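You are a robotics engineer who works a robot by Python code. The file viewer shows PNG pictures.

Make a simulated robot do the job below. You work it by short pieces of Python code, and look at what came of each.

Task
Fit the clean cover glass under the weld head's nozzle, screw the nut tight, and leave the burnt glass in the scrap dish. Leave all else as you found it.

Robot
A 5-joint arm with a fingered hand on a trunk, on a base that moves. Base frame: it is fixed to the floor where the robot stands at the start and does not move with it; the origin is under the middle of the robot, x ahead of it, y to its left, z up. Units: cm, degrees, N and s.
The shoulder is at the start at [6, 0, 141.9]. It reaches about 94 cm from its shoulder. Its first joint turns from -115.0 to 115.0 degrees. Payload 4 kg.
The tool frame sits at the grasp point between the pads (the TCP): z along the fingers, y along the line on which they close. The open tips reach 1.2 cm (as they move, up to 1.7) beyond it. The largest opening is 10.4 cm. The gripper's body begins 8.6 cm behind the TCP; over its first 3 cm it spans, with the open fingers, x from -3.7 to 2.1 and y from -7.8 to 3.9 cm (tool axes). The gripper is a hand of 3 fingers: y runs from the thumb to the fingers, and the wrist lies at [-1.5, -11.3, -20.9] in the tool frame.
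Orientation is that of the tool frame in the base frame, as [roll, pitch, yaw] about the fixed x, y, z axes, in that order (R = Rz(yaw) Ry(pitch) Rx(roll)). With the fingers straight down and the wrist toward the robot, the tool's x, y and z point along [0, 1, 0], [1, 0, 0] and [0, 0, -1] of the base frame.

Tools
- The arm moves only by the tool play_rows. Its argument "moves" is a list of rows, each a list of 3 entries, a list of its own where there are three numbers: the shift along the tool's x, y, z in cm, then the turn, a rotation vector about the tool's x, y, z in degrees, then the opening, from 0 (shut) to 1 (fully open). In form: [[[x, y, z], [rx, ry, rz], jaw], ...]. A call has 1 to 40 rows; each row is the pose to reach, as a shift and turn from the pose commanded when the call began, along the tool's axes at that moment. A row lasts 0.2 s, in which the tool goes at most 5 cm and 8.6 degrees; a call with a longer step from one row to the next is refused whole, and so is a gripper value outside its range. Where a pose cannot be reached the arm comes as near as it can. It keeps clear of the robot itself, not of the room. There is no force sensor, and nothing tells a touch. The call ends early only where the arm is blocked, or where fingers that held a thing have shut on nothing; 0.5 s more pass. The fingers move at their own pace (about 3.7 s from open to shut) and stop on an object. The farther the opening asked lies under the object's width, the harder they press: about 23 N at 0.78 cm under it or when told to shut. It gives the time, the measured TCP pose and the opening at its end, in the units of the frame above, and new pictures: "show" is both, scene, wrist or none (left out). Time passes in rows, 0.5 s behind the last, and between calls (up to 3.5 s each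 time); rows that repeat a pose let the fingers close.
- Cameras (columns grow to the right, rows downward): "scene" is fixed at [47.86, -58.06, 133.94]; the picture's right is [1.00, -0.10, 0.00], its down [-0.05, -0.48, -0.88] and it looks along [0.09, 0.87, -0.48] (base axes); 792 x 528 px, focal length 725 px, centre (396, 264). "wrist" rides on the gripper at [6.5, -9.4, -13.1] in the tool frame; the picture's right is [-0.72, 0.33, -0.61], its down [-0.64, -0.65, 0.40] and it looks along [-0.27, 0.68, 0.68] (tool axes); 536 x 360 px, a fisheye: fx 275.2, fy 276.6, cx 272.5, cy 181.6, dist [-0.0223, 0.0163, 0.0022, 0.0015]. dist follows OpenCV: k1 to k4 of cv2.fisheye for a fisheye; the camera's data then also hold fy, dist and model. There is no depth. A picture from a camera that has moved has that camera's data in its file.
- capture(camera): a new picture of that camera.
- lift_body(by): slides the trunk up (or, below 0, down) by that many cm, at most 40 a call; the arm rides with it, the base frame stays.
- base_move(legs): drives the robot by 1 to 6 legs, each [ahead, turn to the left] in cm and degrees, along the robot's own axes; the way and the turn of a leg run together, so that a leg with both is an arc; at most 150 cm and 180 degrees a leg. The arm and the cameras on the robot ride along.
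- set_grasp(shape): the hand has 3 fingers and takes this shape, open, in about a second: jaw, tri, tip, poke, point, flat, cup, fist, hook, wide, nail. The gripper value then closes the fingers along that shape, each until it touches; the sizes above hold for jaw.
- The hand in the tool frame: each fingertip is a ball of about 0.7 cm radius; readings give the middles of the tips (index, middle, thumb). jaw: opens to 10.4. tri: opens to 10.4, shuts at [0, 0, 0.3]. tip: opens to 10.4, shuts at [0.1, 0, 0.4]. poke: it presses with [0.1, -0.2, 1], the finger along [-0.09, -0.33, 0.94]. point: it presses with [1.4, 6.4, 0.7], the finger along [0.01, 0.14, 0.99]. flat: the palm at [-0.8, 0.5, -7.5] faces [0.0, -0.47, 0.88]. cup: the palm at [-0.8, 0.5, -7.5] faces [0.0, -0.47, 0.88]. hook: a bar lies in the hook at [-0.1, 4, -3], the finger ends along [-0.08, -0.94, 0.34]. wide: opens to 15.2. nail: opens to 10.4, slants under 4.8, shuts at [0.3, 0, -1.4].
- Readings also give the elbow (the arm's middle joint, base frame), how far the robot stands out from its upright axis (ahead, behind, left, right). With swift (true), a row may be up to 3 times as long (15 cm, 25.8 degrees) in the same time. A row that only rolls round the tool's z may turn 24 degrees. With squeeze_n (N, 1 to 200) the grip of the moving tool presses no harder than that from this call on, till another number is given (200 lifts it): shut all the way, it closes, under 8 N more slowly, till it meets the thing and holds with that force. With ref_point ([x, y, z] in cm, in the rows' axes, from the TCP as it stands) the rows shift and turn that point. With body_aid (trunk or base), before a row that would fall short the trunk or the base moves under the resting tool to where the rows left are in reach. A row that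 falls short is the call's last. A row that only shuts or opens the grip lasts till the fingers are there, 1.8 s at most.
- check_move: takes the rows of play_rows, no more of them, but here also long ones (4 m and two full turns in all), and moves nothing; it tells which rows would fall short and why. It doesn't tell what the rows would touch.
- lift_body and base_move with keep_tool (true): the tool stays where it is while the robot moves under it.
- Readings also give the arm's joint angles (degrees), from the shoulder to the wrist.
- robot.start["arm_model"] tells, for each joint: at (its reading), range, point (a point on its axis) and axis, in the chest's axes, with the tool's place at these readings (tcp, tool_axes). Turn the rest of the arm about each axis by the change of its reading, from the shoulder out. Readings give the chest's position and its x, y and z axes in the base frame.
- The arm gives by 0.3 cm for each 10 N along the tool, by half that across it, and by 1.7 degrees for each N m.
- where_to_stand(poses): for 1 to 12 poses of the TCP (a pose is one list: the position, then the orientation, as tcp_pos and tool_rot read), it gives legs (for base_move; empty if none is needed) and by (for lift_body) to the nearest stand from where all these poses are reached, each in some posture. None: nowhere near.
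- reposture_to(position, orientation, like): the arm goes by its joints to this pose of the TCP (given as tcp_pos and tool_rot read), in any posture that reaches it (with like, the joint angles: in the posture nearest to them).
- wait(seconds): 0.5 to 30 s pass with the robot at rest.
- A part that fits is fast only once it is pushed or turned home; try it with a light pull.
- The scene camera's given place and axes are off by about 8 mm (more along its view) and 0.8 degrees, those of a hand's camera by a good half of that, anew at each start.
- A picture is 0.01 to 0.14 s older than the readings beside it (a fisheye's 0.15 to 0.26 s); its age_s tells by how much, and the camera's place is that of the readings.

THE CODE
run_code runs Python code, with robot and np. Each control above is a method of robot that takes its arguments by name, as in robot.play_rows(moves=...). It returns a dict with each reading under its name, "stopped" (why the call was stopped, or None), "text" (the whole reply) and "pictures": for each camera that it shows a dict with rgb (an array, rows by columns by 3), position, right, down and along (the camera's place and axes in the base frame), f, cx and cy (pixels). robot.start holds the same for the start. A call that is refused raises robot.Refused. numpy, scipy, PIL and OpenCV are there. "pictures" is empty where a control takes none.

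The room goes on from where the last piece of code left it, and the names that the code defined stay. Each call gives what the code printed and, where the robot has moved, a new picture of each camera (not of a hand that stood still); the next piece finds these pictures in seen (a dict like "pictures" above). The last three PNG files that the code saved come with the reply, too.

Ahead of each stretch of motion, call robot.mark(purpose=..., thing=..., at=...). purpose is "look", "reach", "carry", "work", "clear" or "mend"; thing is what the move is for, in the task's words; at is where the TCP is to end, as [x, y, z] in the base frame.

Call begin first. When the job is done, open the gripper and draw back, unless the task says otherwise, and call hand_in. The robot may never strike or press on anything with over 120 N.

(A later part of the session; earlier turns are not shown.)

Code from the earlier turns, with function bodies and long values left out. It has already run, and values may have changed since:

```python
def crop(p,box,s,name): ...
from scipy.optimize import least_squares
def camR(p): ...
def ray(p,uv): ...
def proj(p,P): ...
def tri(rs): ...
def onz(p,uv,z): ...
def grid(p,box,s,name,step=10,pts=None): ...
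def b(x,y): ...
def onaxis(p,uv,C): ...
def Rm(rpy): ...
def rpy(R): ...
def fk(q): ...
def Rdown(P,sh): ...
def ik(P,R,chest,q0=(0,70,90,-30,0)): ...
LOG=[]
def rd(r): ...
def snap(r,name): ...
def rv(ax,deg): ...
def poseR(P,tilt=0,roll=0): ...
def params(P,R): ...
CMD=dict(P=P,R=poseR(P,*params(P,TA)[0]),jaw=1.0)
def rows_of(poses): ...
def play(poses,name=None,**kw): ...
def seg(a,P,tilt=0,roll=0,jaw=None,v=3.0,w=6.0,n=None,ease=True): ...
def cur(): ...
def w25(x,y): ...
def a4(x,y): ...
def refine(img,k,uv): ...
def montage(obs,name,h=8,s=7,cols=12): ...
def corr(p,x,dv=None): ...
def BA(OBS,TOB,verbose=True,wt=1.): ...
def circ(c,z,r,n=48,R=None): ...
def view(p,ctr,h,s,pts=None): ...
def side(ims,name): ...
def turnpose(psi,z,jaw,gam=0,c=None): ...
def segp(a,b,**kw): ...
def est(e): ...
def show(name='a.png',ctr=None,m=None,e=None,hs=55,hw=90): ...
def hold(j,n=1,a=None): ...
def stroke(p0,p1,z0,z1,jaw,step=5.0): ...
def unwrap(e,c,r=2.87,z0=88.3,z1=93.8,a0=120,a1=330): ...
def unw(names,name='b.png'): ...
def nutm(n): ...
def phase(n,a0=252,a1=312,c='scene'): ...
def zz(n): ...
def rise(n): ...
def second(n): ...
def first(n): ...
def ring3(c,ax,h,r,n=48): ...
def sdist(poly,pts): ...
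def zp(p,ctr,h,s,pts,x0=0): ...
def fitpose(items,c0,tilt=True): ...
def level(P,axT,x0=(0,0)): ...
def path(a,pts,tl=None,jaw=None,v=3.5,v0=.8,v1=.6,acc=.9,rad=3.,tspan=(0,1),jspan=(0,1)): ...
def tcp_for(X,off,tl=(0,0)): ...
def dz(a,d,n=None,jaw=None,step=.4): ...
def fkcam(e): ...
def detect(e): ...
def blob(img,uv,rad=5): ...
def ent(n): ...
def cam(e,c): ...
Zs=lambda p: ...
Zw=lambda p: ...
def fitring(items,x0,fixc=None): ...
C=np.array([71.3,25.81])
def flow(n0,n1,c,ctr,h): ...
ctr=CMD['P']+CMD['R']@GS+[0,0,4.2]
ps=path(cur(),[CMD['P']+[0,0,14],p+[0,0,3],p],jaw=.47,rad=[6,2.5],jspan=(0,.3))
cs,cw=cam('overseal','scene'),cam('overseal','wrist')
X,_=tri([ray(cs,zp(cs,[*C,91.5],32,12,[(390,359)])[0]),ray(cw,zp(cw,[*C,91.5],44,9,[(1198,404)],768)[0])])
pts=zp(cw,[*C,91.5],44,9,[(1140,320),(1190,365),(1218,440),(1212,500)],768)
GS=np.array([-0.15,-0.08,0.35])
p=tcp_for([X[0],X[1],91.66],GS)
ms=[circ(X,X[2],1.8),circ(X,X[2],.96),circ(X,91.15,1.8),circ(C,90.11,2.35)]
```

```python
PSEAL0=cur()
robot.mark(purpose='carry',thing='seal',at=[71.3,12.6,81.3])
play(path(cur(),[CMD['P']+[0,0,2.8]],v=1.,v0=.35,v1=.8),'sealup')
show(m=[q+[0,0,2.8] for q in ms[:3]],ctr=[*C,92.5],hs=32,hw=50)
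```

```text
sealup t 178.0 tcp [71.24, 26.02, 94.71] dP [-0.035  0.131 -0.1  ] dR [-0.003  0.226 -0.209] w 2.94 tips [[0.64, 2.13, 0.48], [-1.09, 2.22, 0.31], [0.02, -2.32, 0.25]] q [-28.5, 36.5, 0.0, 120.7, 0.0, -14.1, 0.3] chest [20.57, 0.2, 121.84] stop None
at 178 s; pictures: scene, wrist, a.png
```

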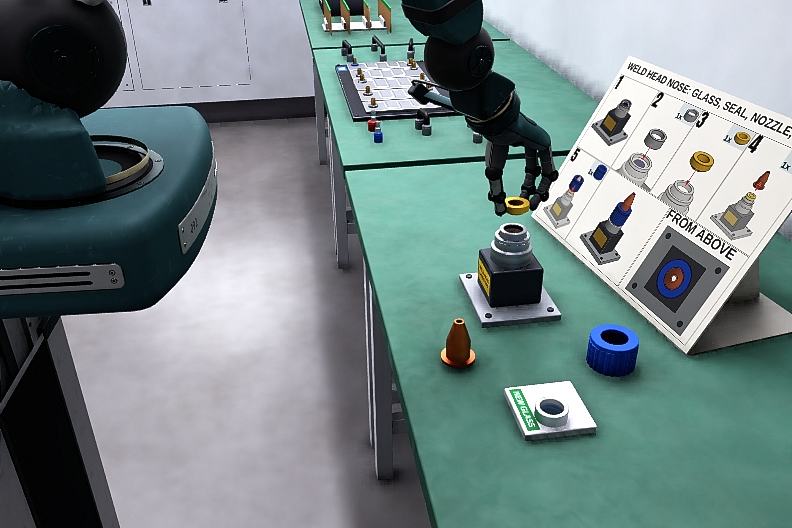

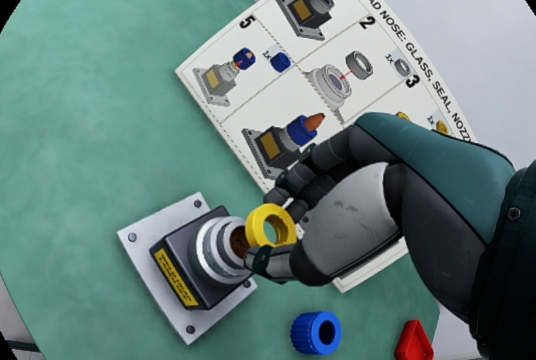

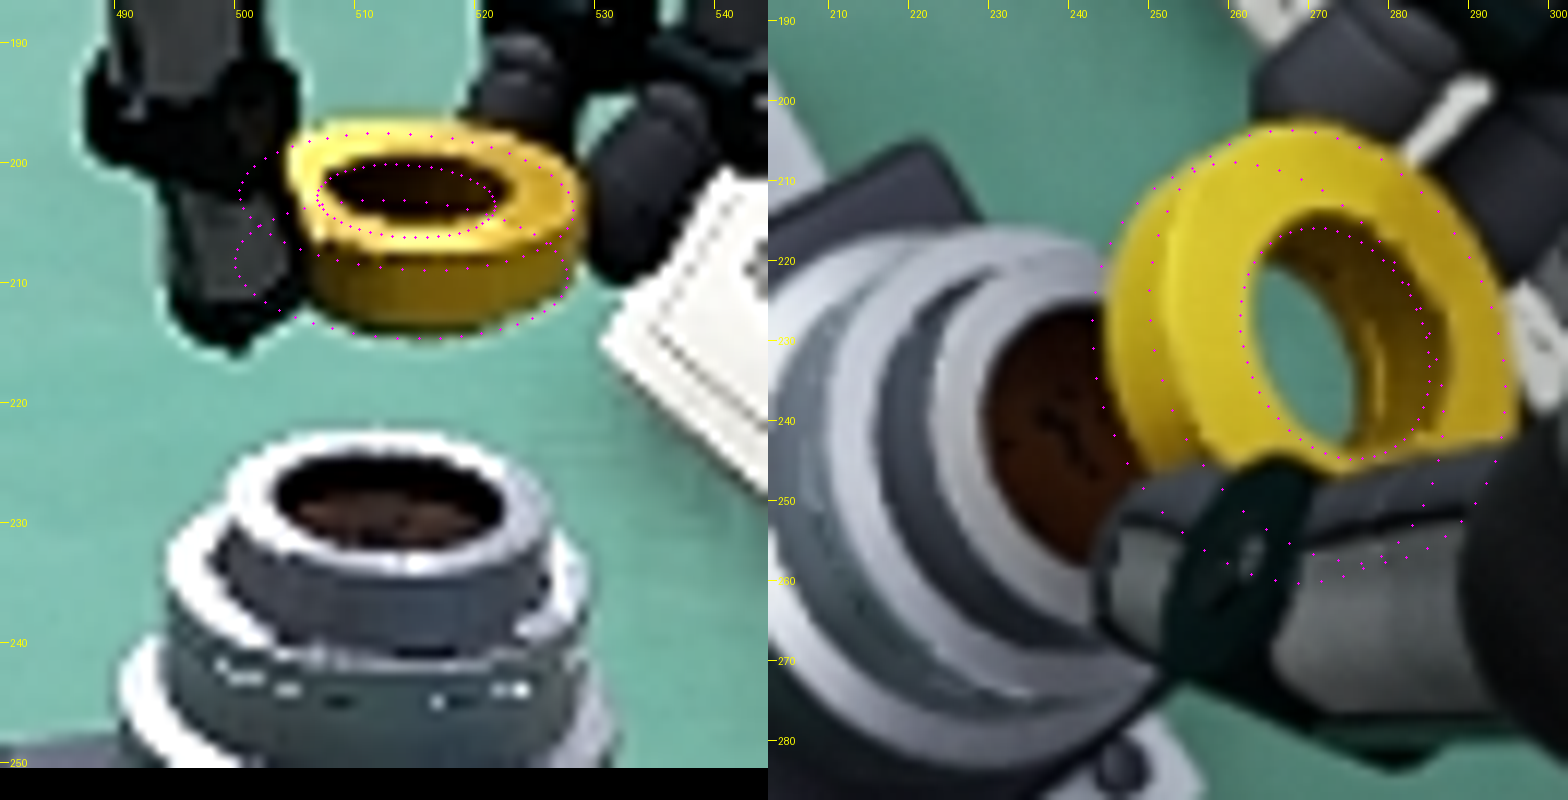

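```python
PS=np.array([70.3,12.3,81.22])
robot.mark(purpose='carry',thing='seal',at=[float(v) for v in PS])
ps=path(cur(),[CMD['P']+[-.1,-1.5,.6],[*PS[:2],94.5],PS],rad=[1.5,5.5],v0=1.,v1=.35)
print(len(ps),robot.check_move(moves=rows_of(ps))['text'])
play(ps,'seallow')
robot.mark(purpose='clear',thing='seal',at=[70.3,12.3,86])
play(hold(.46,1),'sealfree'); PSEAL=cur()
show(ctr=CMD['P'],hs=32,hw=50); show('b.png',ctr=CMD['P'],hs=32,hw=50,e=ent('seallow'))
```

```text
13 every row is in reach
fingertips at the last pose, as now bent (base frame): [[72.2, 13.4, 80.8], [72.7, 11.7, 80.8], [68.0, 11.7, 80.9]]
seallow t 180.9 tcp [70.32, 12.35, 81.2] dP [ 0.02  0.05 -0.02] dR [ 0.078  0.122 -0.125] w 2.84 tips [[0.72, 2.14, 0.4], [-1.09, 2.22, 0.31], [0.02, -2.32, 0.25]] q [-13.9, 56.4, 0.0, 123.6, 0.0, -36.9, 0.1] chest [20.59, 0.2, 121.84] stop None
sealfree t 182.0 tcp [70.31, 12.35, 81.21] dP [ 0.01  0.05 -0.01] dR [ 0.078  0.122 -0.125] w 4.72 tips [[0.57, 3.2, 0.42], [-1.12, 3.08, 0.4], [-0.03, -3.09, 0.38]] q [-13.9, 56.4, 0.0, 123.6, 0.0, -36.9, 0.1] chest [20.59, 0.2, 121.84] stop None
at 182 s; pictures: scene, wrist, a.png, b.png
```

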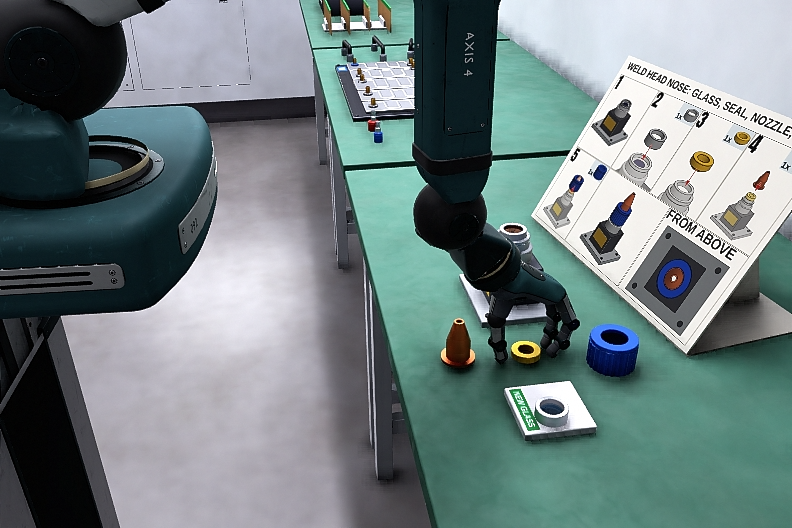

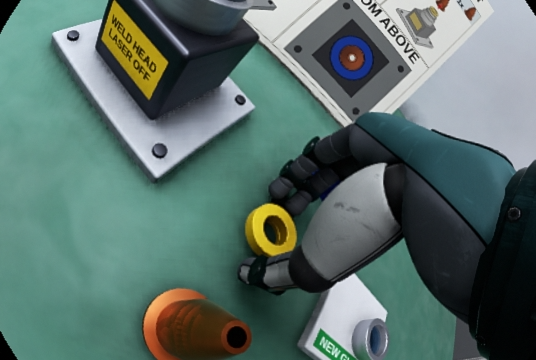

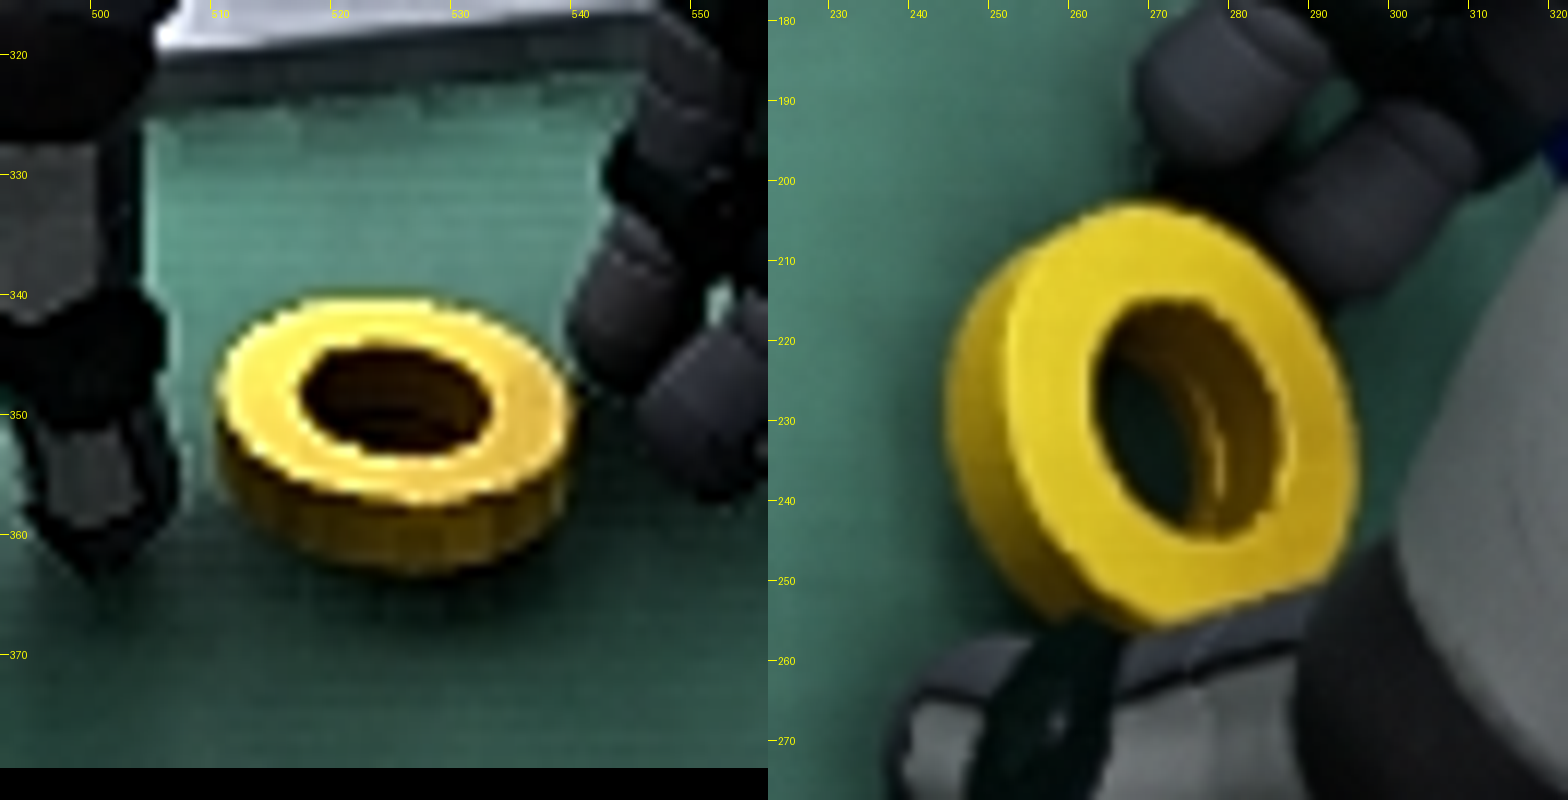

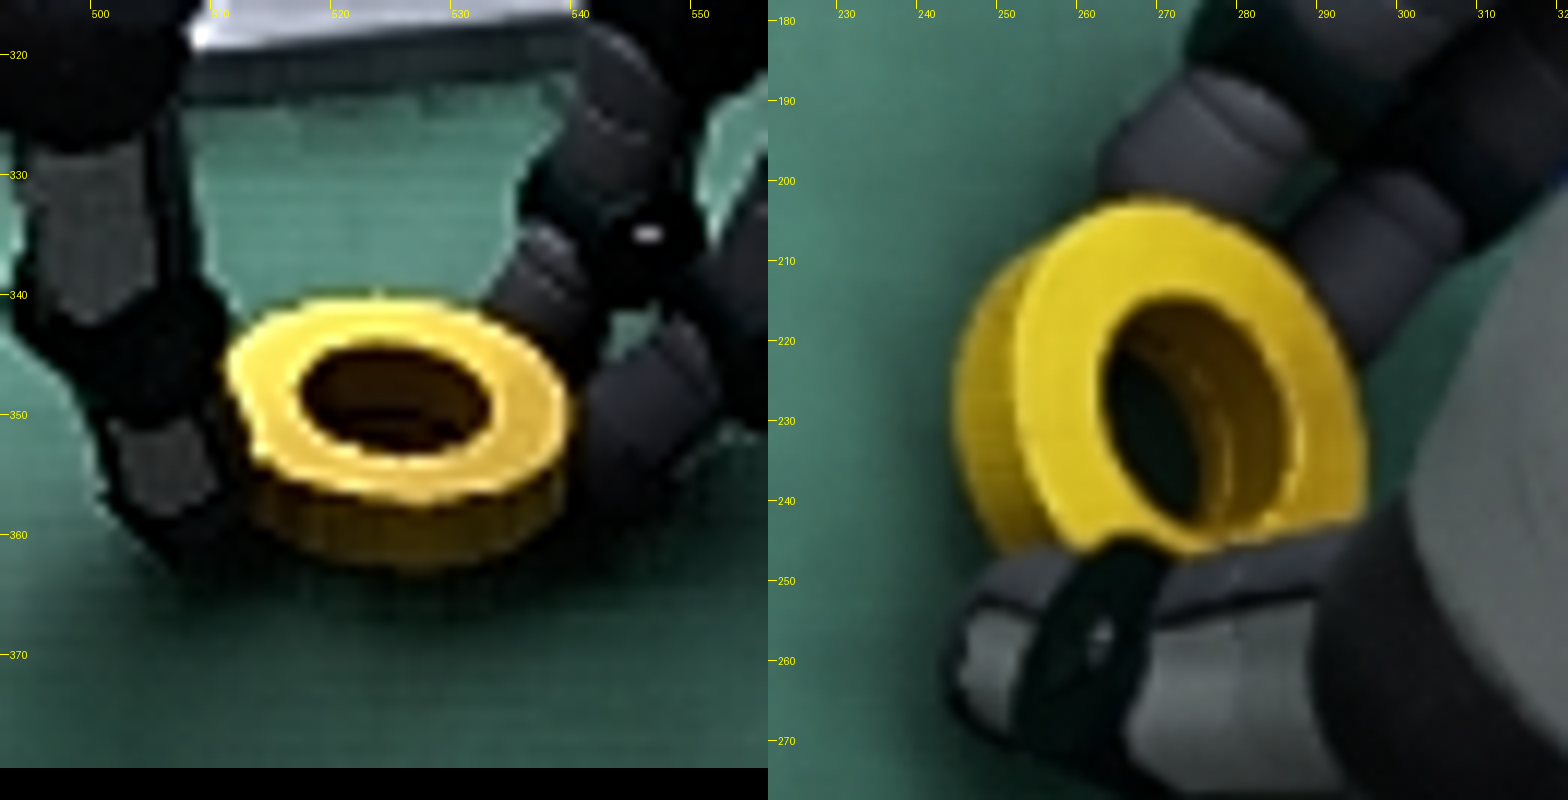

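```python
cs,cw=cam('sealup','scene'),cam('sealup','wrist')
Xs,_=tri([ray(cs,zp(cs,[*C,92.5],32,12,[(418,187)])[0]),ray(cw,zp(cw,[*C,92.5],50,8,[(1352,335)],768)[0])]); print('seal in hand',PSEAL0[1].T@(Xs-PSEAL0[0]-[0,0,2.8]),_)
GS=np.array([-0.15,0.0,0.35])
p=tcp_for([71.29,25.76,93.6],GS)
robot.mark(purpose='reach',thing='burnt glass',at=[float(p[0]),float(p[1]),91.2])
ps=path(cur(),[CMD['P']+[0,0,14.5],p+[0,0,2.8],p],jaw=.47,rad=[5,2.5])
play(ps,'overglass'); print(est(LOG[-1])[0]-CMD['P'])
mg=[circ(C,91.12,1.8),circ(C,91.12,1.28),circ(C,90.11,2.35)]
show(m=mg,ctr=[*C,91],hs=32,hw=44)
D=np.array([99,-14,82])
side([view(cam(n,'wrist'),D,42,6) for n in ('start','driven','way2')],'b.png')
side([view(cam(n,'wrist'),D,42,6) for n in ('way1','s1a','nutlow')],'c.png')
```

```text
seal in hand [-0.192  0.006 -0.082] [0.03, 0.03]
overglass t 185.0 tcp [71.19, 25.88, 94.05] dP [-0.028 -0.012  0.1  ] dR [-0.098  0.402 -0.341] w 4.72 tips [[0.57, 3.2, 0.42], [-1.12, 3.08, 0.4], [-0.03, -3.09, 0.38]] q [-28.5, 37.8, 0.0, 120.5, 0.0, -15.0, 0.1] chest [20.59, 0.2, 121.84] stop None
[-0.018 -0.021  0.005]
at 185 s; pictures: scene, wrist, a.png, b.png, c.png
```

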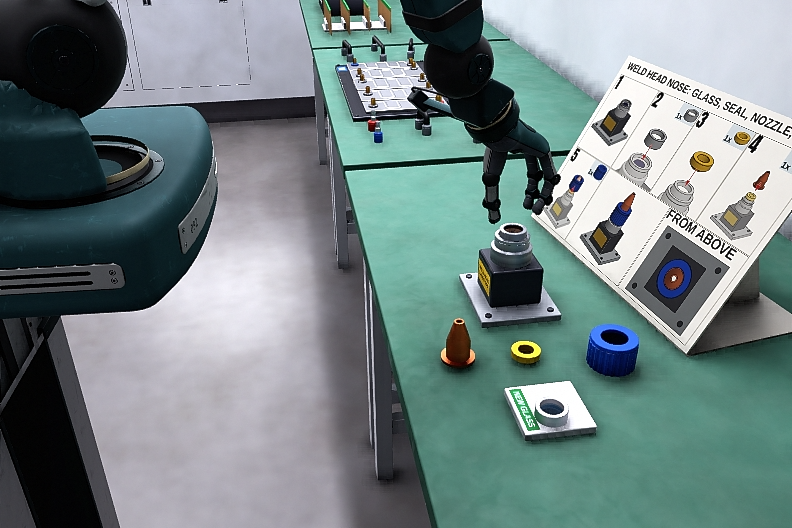

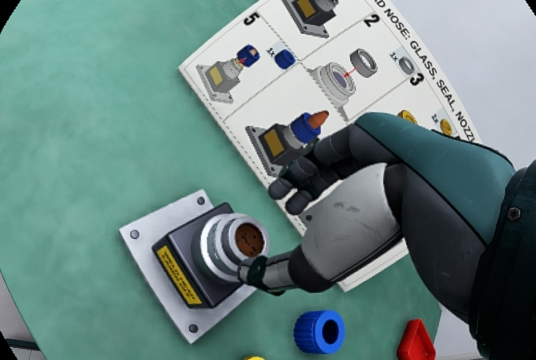

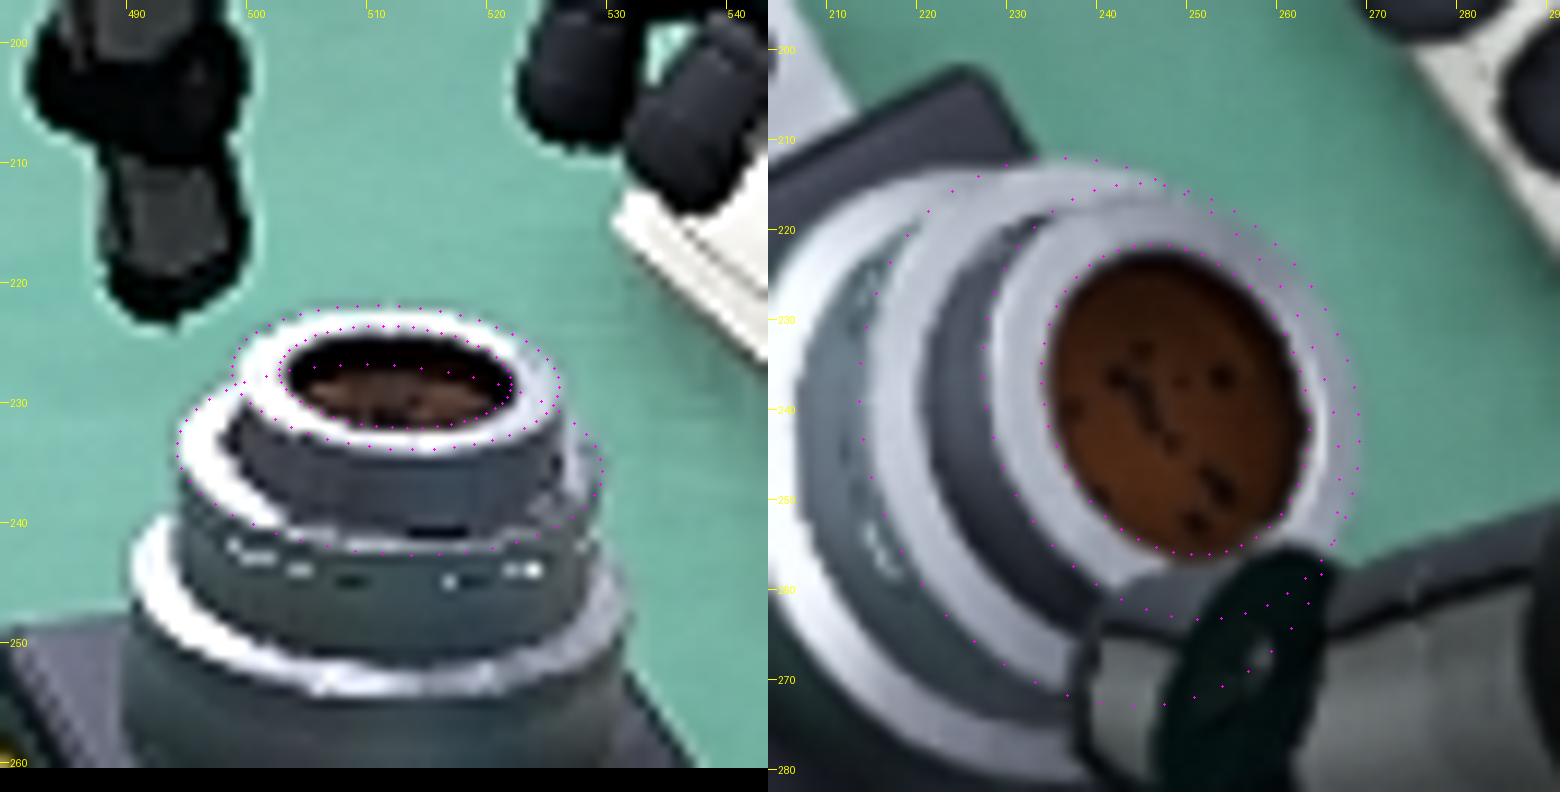

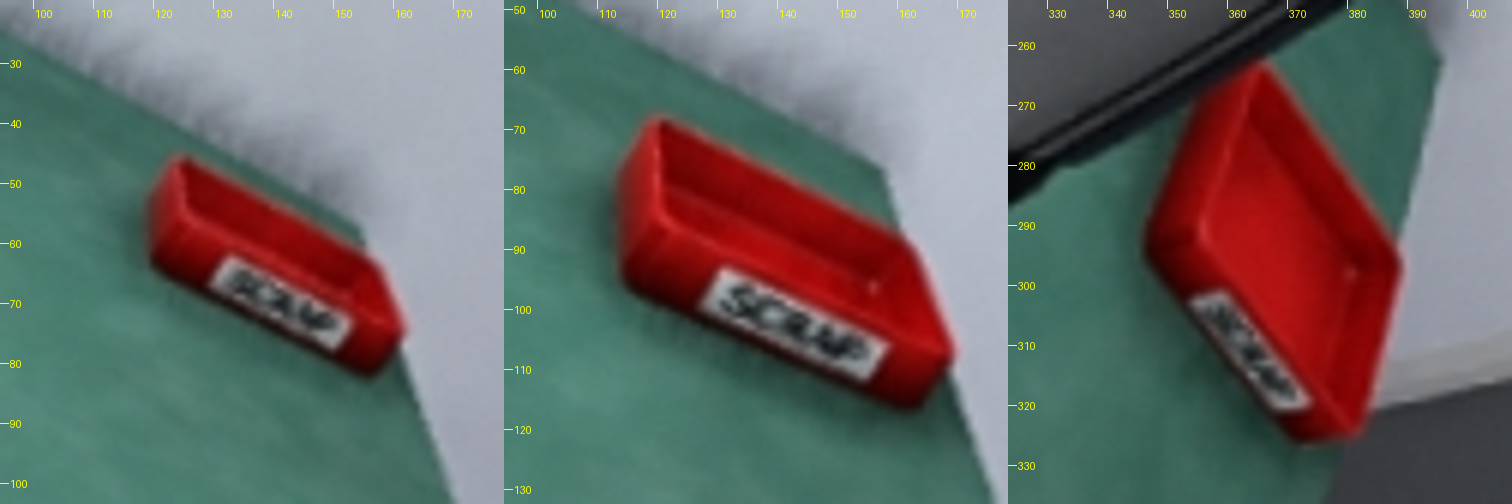

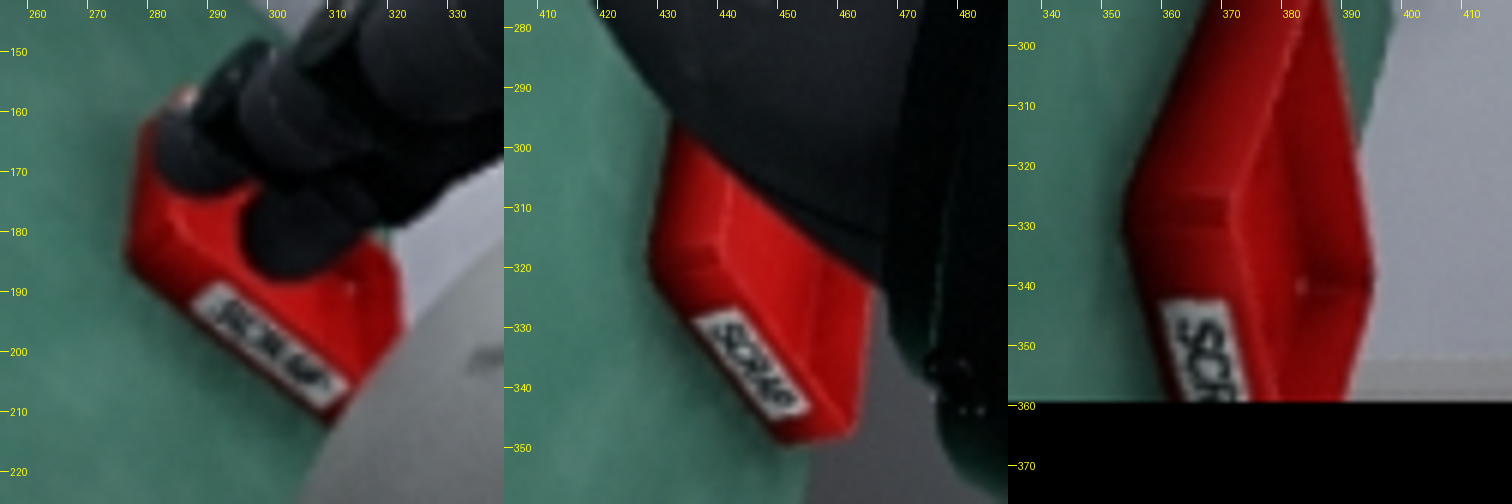

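```python
def dr(n,xy,x0): 
    p=cam(n,'wrist'); return ray(p,zp(p,D,42,6,[xy],x0)[0])
DC=dict(NL=[dr('start',(182,217),0),dr('driven',(657,219),504),dr('way2',(1197,235),1008),dr('s1a',(720,258),504),dr('nutlow',(1227,212),1008)],
FL=[dr('start',(178,156),0),dr('driven',(655,116),504),dr('way2',(1260,60),1008)],
FR=[dr('start',(376,260),0),dr('driven',(911,242),504),dr('way2',(1401,262),1008),dr('nutlow',(1374,277),1008)],
NR=[dr('start',(405,335),0),dr('driven',(953,356),504),dr('way2',(1356,436),1008),dr('s1a',(853,436),504)])
DP={k:tri(v) for k,v in DC.items()}; print(DP); DCEN=np.mean([v[0] for v in DP.values()],0); print(DCEN)
cs,cw=cam('overglass','scene'),cam('overglass','wrist')
XG,_=tri([ray(cs,zp(cs,[*C,91],32,12,[(400,381)])[0]),ray(cw,zp(cw,[*C,91],44,9,[(1181,408)],768)[0])]); print(XG,_)
p=tcp_for([XG[0],XG[1],90.85],GS)
play(path(cur(),[p],v=.9,v1=.4),'atglass')
play(hold(0.15,2),'glassgrip',squeeze_n=6); print(est(LOG[-1])[0]-CMD['P']); PGL0=cur()
mg=[circ(XG,XG[2],1.76),circ(XG,XG[2],1.28),circ(C,90.11,2.35)]
show(m=mg,ctr=[*C,91],hs=32,hw=44); show('b.png',m=mg,ctr=[*C,91],hs=32,hw=44,e=ent('atglass'))
```

```text
{'NL': (array([95.067, -9.383, 82.987]), [0.06, 0.12, 0.07, 0.13, 0.14]), 'FL': (array([104.753,  -8.736,  82.925]), [0.05, 0.05, 0.01]), 'FR': (array([105.651, -20.907,  83.041]), [0.06, 0.05, 0.19, 0.17]), 'NR': (array([ 96.301, -21.844,  83.023]), [0.12, 0.15, 0.08, 0.14])}
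[100.443 -15.217  82.994]
[71.319 25.734 91.086] [0.02, 0.02]
atglass t 186.5 tcp [71.2, 25.9, 91.15] dP [-0.048  0.034 -0.05 ] dR [-0.138  0.266 -0.301] w 4.72 tips [[0.57, 3.2, 0.42], [-1.12, 3.08, 0.4], [-0.03, -3.09, 0.38]] q [-28.5, 42.2, 0.0, 119.3, 0.0, -18.3, 0.1] chest [20.58, 0.2, 121.84] stop None
glassgrip t 187.6 tcp [71.4, 25.8, 91.35] dP [ 0.152 -0.066  0.15 ] dR [ 0.092  0.05  -0.201] w 2.75 tips [[0.56, 2.14, 0.47], [-1.11, 2.32, 0.49], [0.06, -2.27, 0.25]] q [-28.5, 42.1, 0.0, 119.4, 0.0, -18.6, 0.1] chest [20.59, 0.19, 121.84] stop None
[0.067 0.018 0.118]
at 188 s; pictures: scene, wrist, a.png, b.png
```

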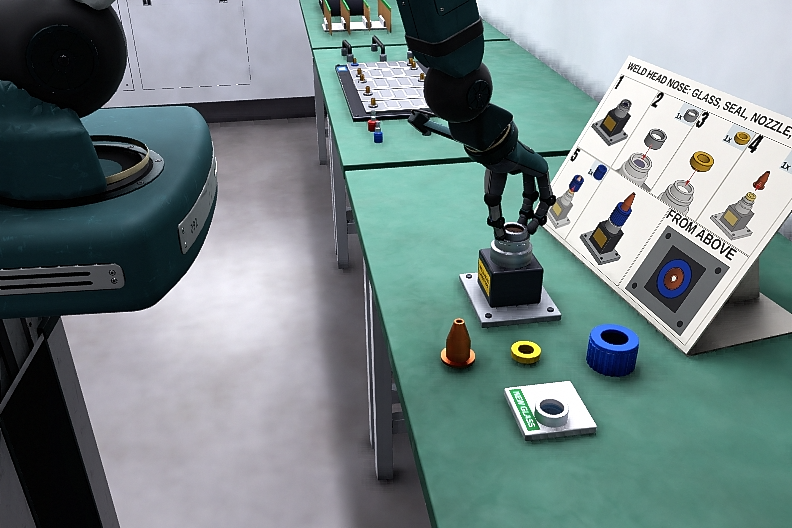

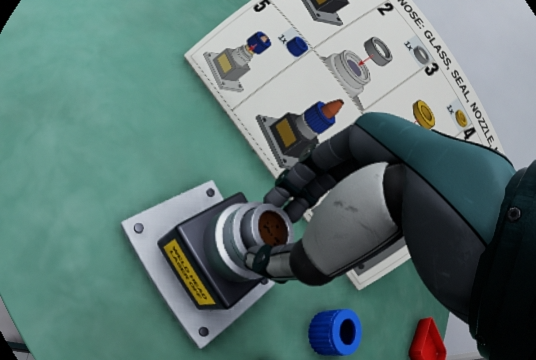

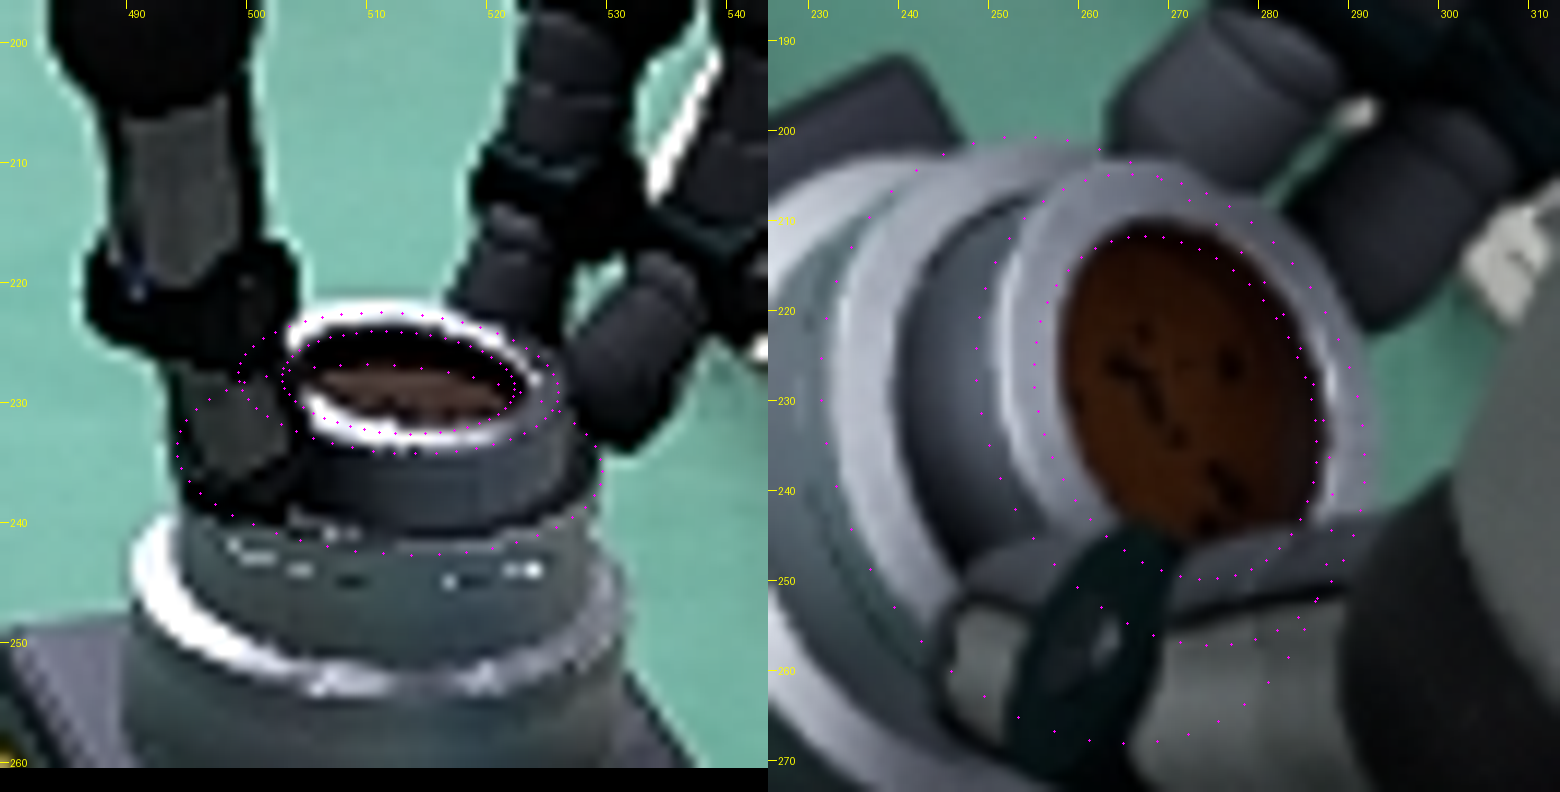

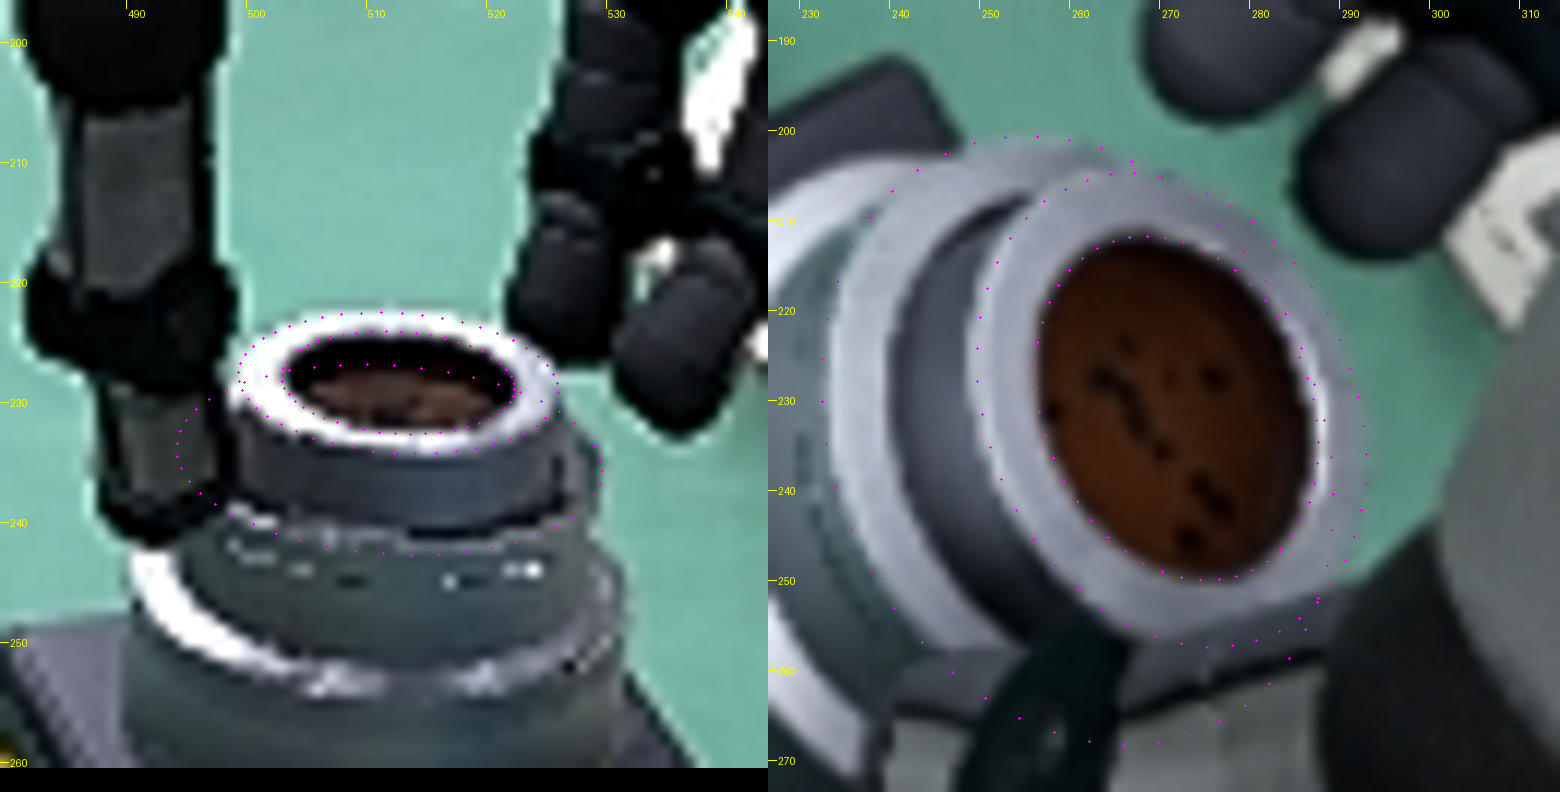

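```python
robot.mark(purpose='carry',thing='burnt glass',at=[100.1,-15.2,82])
play(path(cur(),[CMD['P']+[0,0,3.6]],v=1.,v0=.35,v1=.9),'glassup')
mk=[circ(C,90.11,2.35),circ(C,90.11,1.88)]
show(m=mk,ctr=[*C,92],hs=32,hw=50)
```

```text
glassup t 188.9 tcp [71.26, 25.9, 94.8] dP [0.012 0.034 0.   ] dR [-0.043  0.09  -0.301] w 2.7 tips [[0.56, 2.14, 0.47], [-1.14, 2.08, 0.42], [0.1, -2.31, 0.31]] q [-28.5, 36.4, 0.0, 120.9, 0.0, -14.2, 0.1] chest [20.58, 0.2, 121.84] stop None
at 189 s; pictures: scene, wrist, a.png
```

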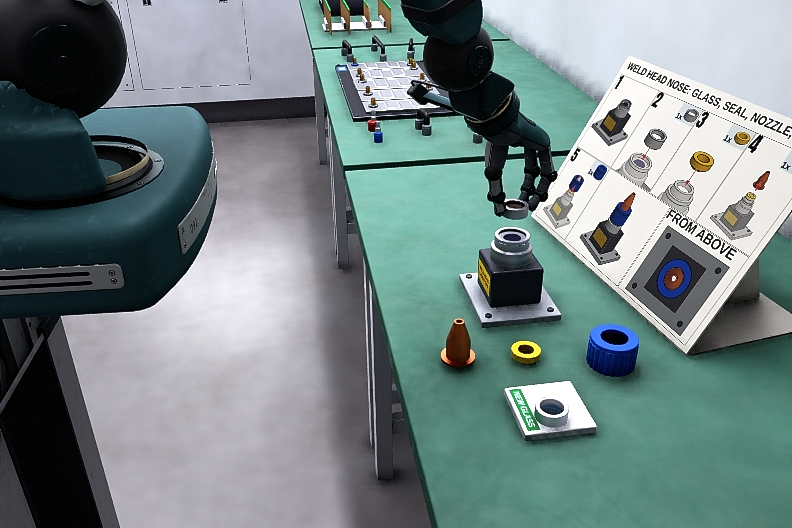

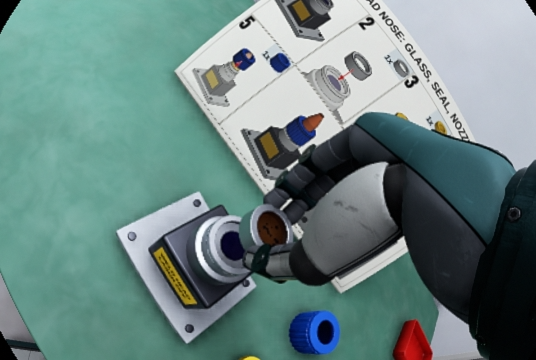

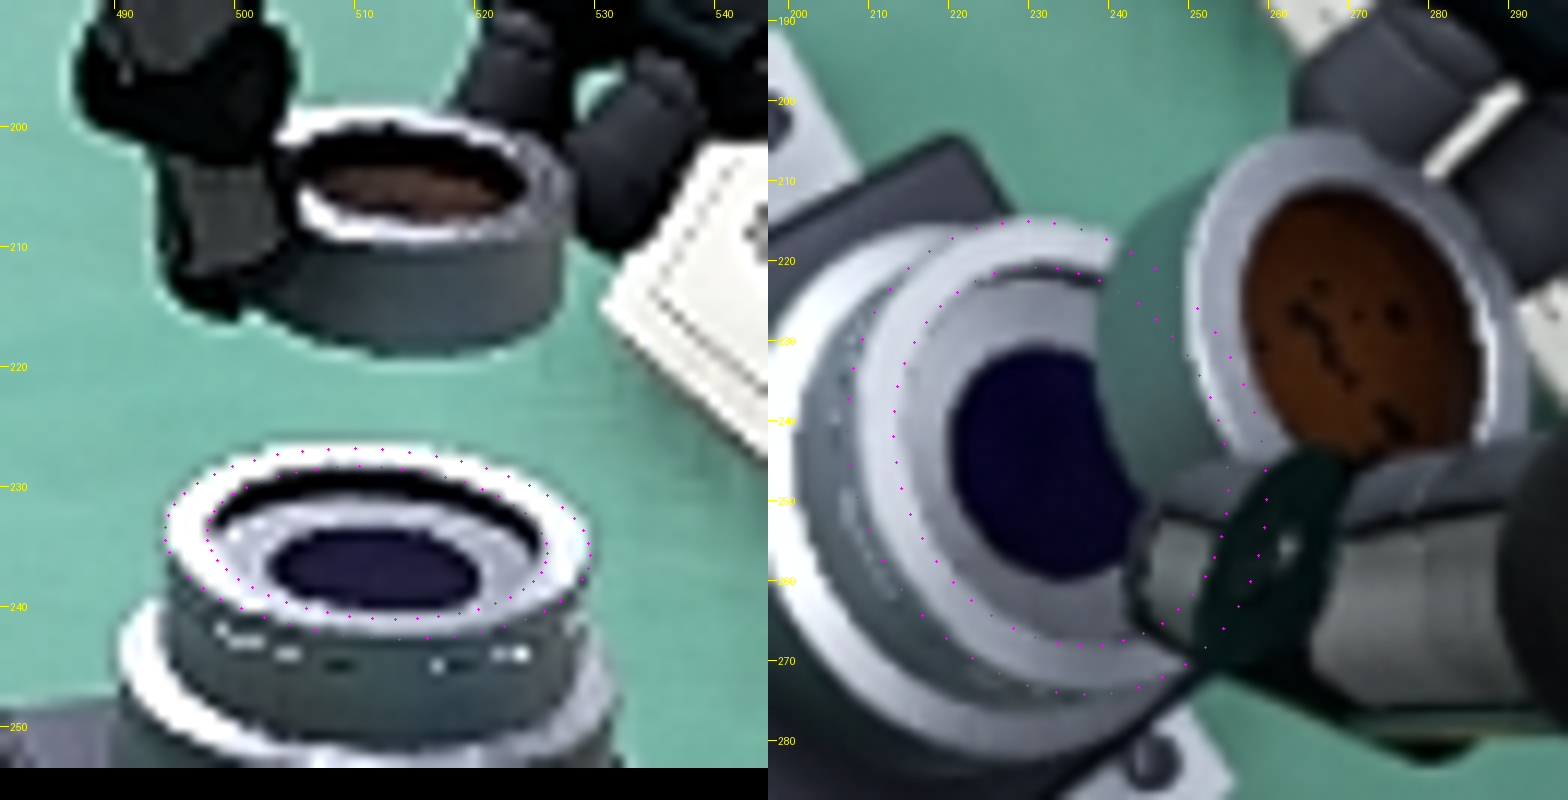

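```python
PD=np.array([100.1,-15.2,85.2])
ps=path(cur(),[CMD['P']+[.8,-1.5,.4],[85,2,95],[*PD[:2],93],PD],rad=[1.5,8,5.5],v0=1.,v1=.6,v=4)
print(len(ps),robot.check_move(moves=rows_of(ps))['text'])
play(ps,'overdish')
rim=[DP[k][0] for k in ('NL','FL','FR','NR')]
md=[np.linspace(rim[i],rim[(i+1)%4],25) for i in range(4)]
side([view(cam('overdish','wrist'),DCEN,120,4,md)],'a.png')
```

```text
19 every row is in reach
fingertips at the last pose, as now bent (base frame): [[102.2, -15.1, 84.7], [101.8, -16.8, 84.8], [97.8, -14.7, 84.9]]
overdish t 193.1 tcp [100.0, -15.25, 85.3] dP [-0.1  -0.05  0.1 ] dR [ 0.004 -0.001 -0.029] w 2.75 tips [[0.61, 2.07, 0.41], [-1.14, 2.08, 0.42], [0.1, -2.31, 0.31]] q [12.8, 77.2, 0.0, 52.2, 0.0, 13.6, -0.1] chest [20.6, 0.19, 121.84] stop None
at 193 s; pictures: scene, wrist, a.png
```

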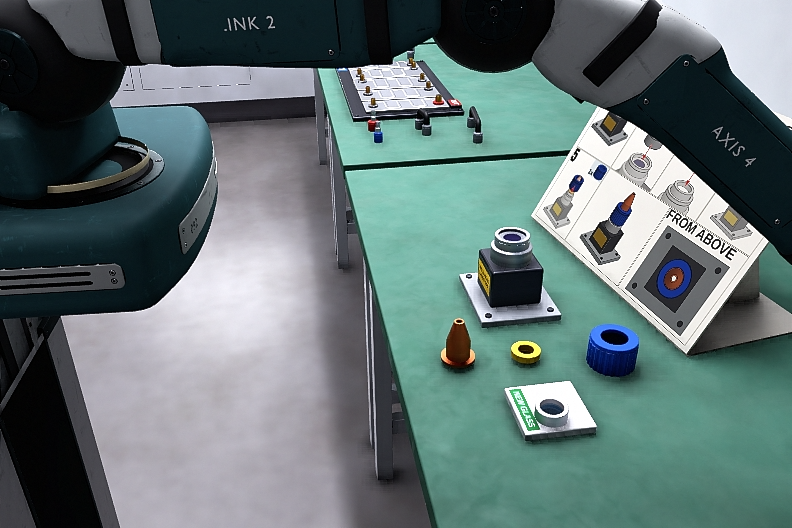

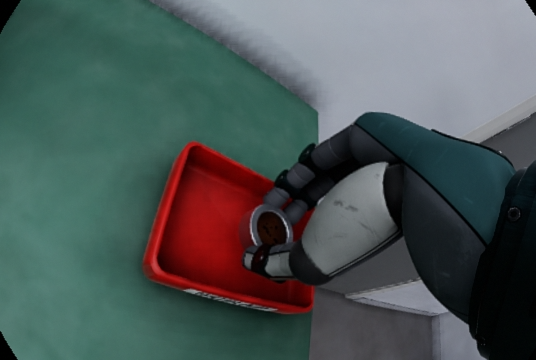

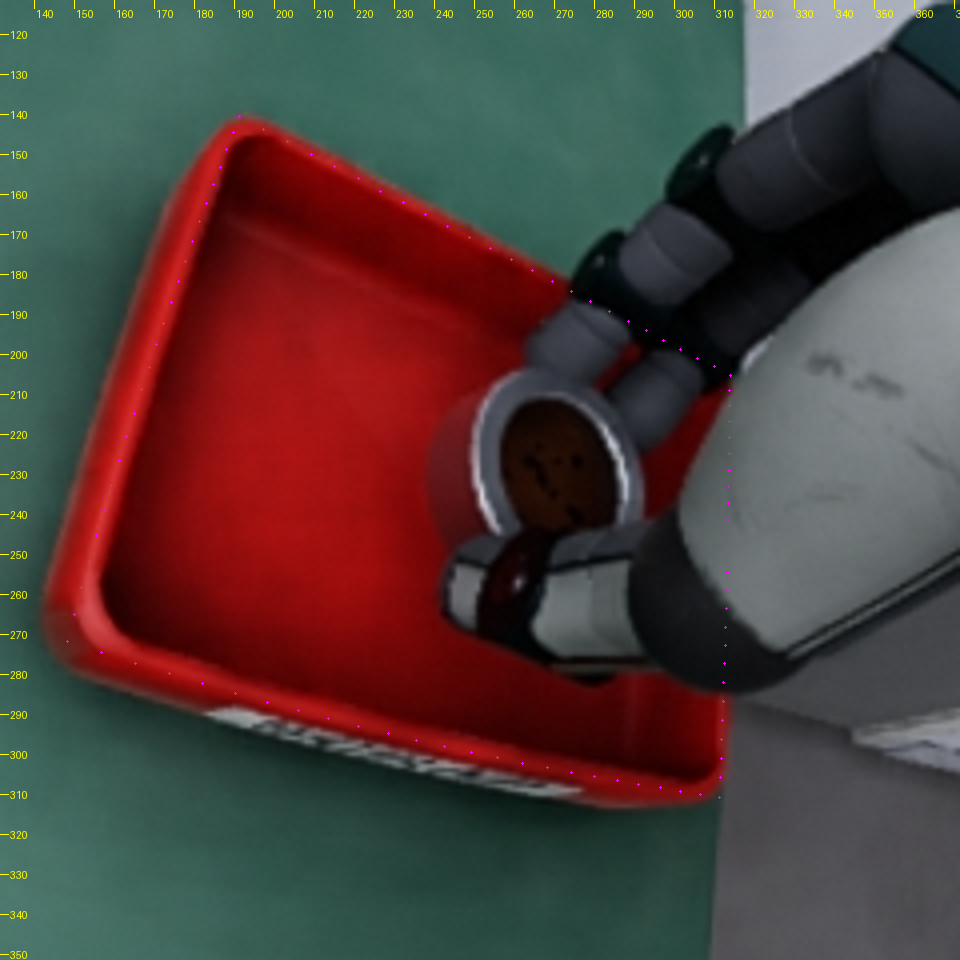

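```python
cw=cam('overdish','wrist')
q=zp(cw,DCEN,120,4,[(300,155),(540,275),(280,692),(520,752),(300,255),(450,325)])
inner=[onz(cw,u,83.0) for u in q[:4]]; print(inner)
nrm=np.cross(inner[1]-inner[0],[0,0,1])
for u in q[4:]:
    o,d=ray(cw,u); print(o+d*((inner[0]-o)@nrm)/(d@nrm))
play(path(cur(),[[100.3,-15.2,82.0]],v=1.,v1=.35),'dishlow')
print(flow('overdish','dishlow','wrist',ent('overdish')['tcp_pos']+np.array([0,0,-.3]),10))
side([view(cam('dishlow','wrist'),DCEN,120,4,md)],'a.png')
```

```text
[array([104.658, -10.051,  83.   ]), array([105.244, -15.523,  83.   ]), array([ 95.599, -12.653,  83.   ]), array([ 96.013, -17.079,  83.   ])]
[104.816 -11.531  80.073]
[105.218 -15.284  80.038]
dishlow t 194.4 tcp [100.14, -15.2, 82.06] dP [-0.16  0.    0.06] dR [ 0.004 -0.001 -0.063] w 2.75 tips [[0.61, 2.07, 0.41], [-1.14, 2.08, 0.42], [0.1, -2.31, 0.31]] q [12.7, 82.4, 0.0, 47.4, 0.0, 13.2, 0.0] chest [20.6, 0.19, 121.84] stop None
(array([0.067, 0.066]), 0.99)
at 194 s; pictures: scene, wrist, a.png
```

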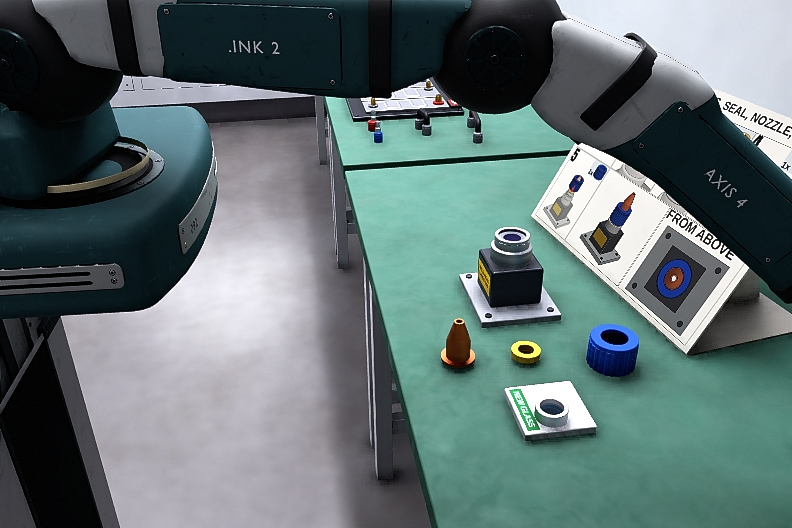

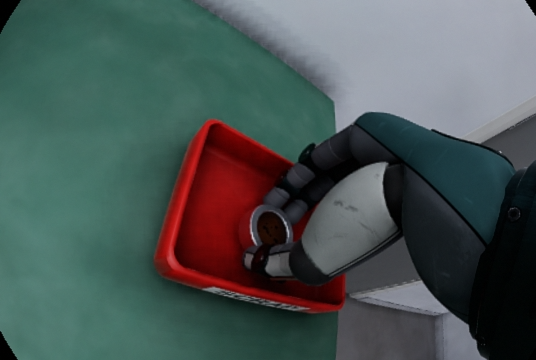

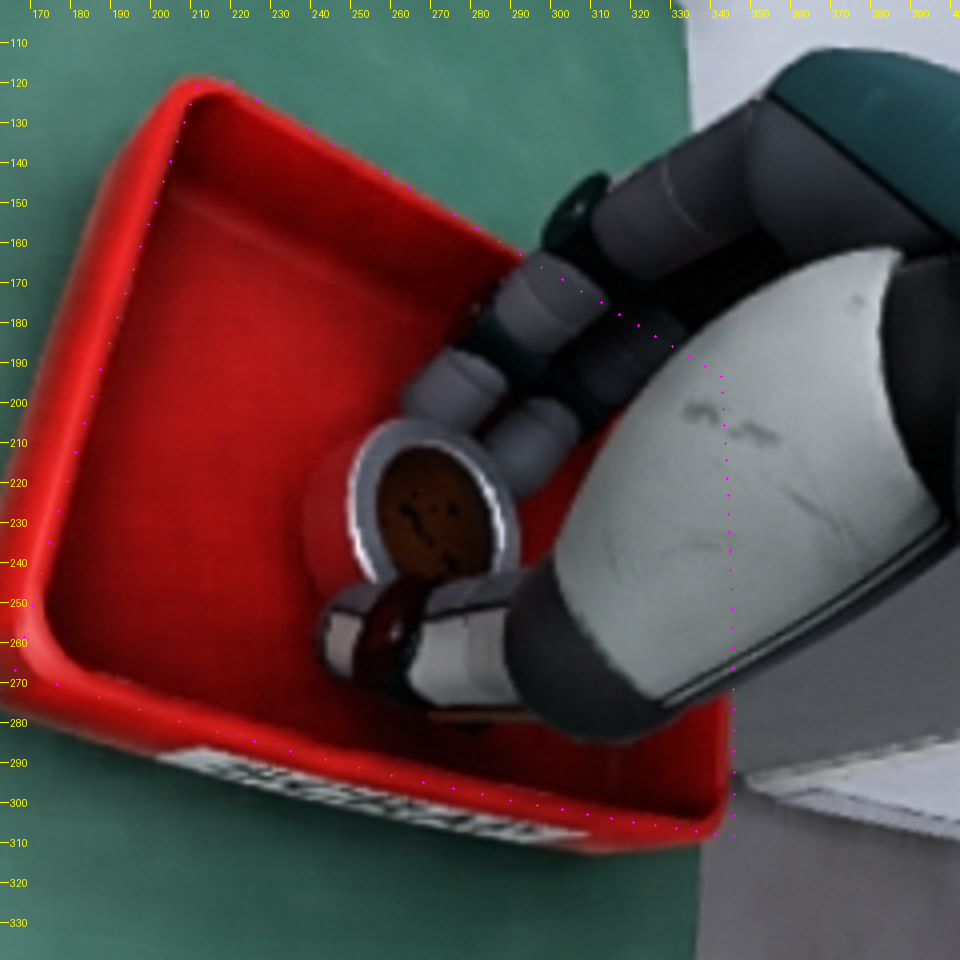

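```python
ps=dz(cur(),-.2,1); play(ps+hold(.375,1,ps[-1]),'dishfree')
side([view(cam('dishfree','wrist'),DCEN,120,4,md)],'b.png')
XN=onz(cs,(551.5,406.3),82.33); print(XN)
p=tcp_for([XN[0],XN[1],84.8],GS)
robot.mark(purpose='reach',thing='clean cover glass',at=[float(p[0]),float(p[1]),82.4])
ps=path(cur(),[CMD['P']+[0,0,8],p+[0,0,4],p],jaw=.47,rad=[4,3.5],jspan=(.2,.6),v=4)
print(len(ps),robot.check_move(moves=rows_of(ps))['text'])
play(ps,'overnew'); print(est(LOG[-1])[0]-CMD['P'])
show(m=[circ(XN,82.33,1.76),circ(XN,82.33,1.28),circ(XN,80.93,1.76)],ctr=XN,hs=32,hw=44)
```

```text
dishfree t 195.7 tcp [100.21, -15.28, 81.8] dP [-0.09 -0.08  0.  ] dR [ 0.004 -0.001 -0.063] w 3.79 tips [[0.63, 2.6, 0.37], [-1.11, 2.68, 0.43], [0.1, -2.8, 0.29]] q [12.8, 83.0, 0.0, 46.5, 0.0, 13.5, 0.0] chest [20.59, 0.19, 121.84] stop None
[70.022  0.066 82.33 ]
16 every row is in reach
fingertips at the last pose, as now bent (base frame): [[72.6, 0.7, 84.8], [72.6, -1.0, 84.8], [67.2, 0.4, 84.9]]
overnew t 199.4 tcp [69.85, 0.17, 85.14] dP [-0.176 -0.046 -0.01 ] dR [ 0.013  0.3   -0.108] w 4.65 tips [[0.63, 3.02, 0.42], [-1.11, 3.13, 0.35], [0.02, -3.27, 0.3]] q [1.7, 48.8, 0.0, 130.6, 0.0, -36.2, -0.1] chest [20.58, 0.19, 121.84] stop None
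[-0.089 -0.053 -0.042]
at 199 s; pictures: scene, wrist, b.png, a.png
```

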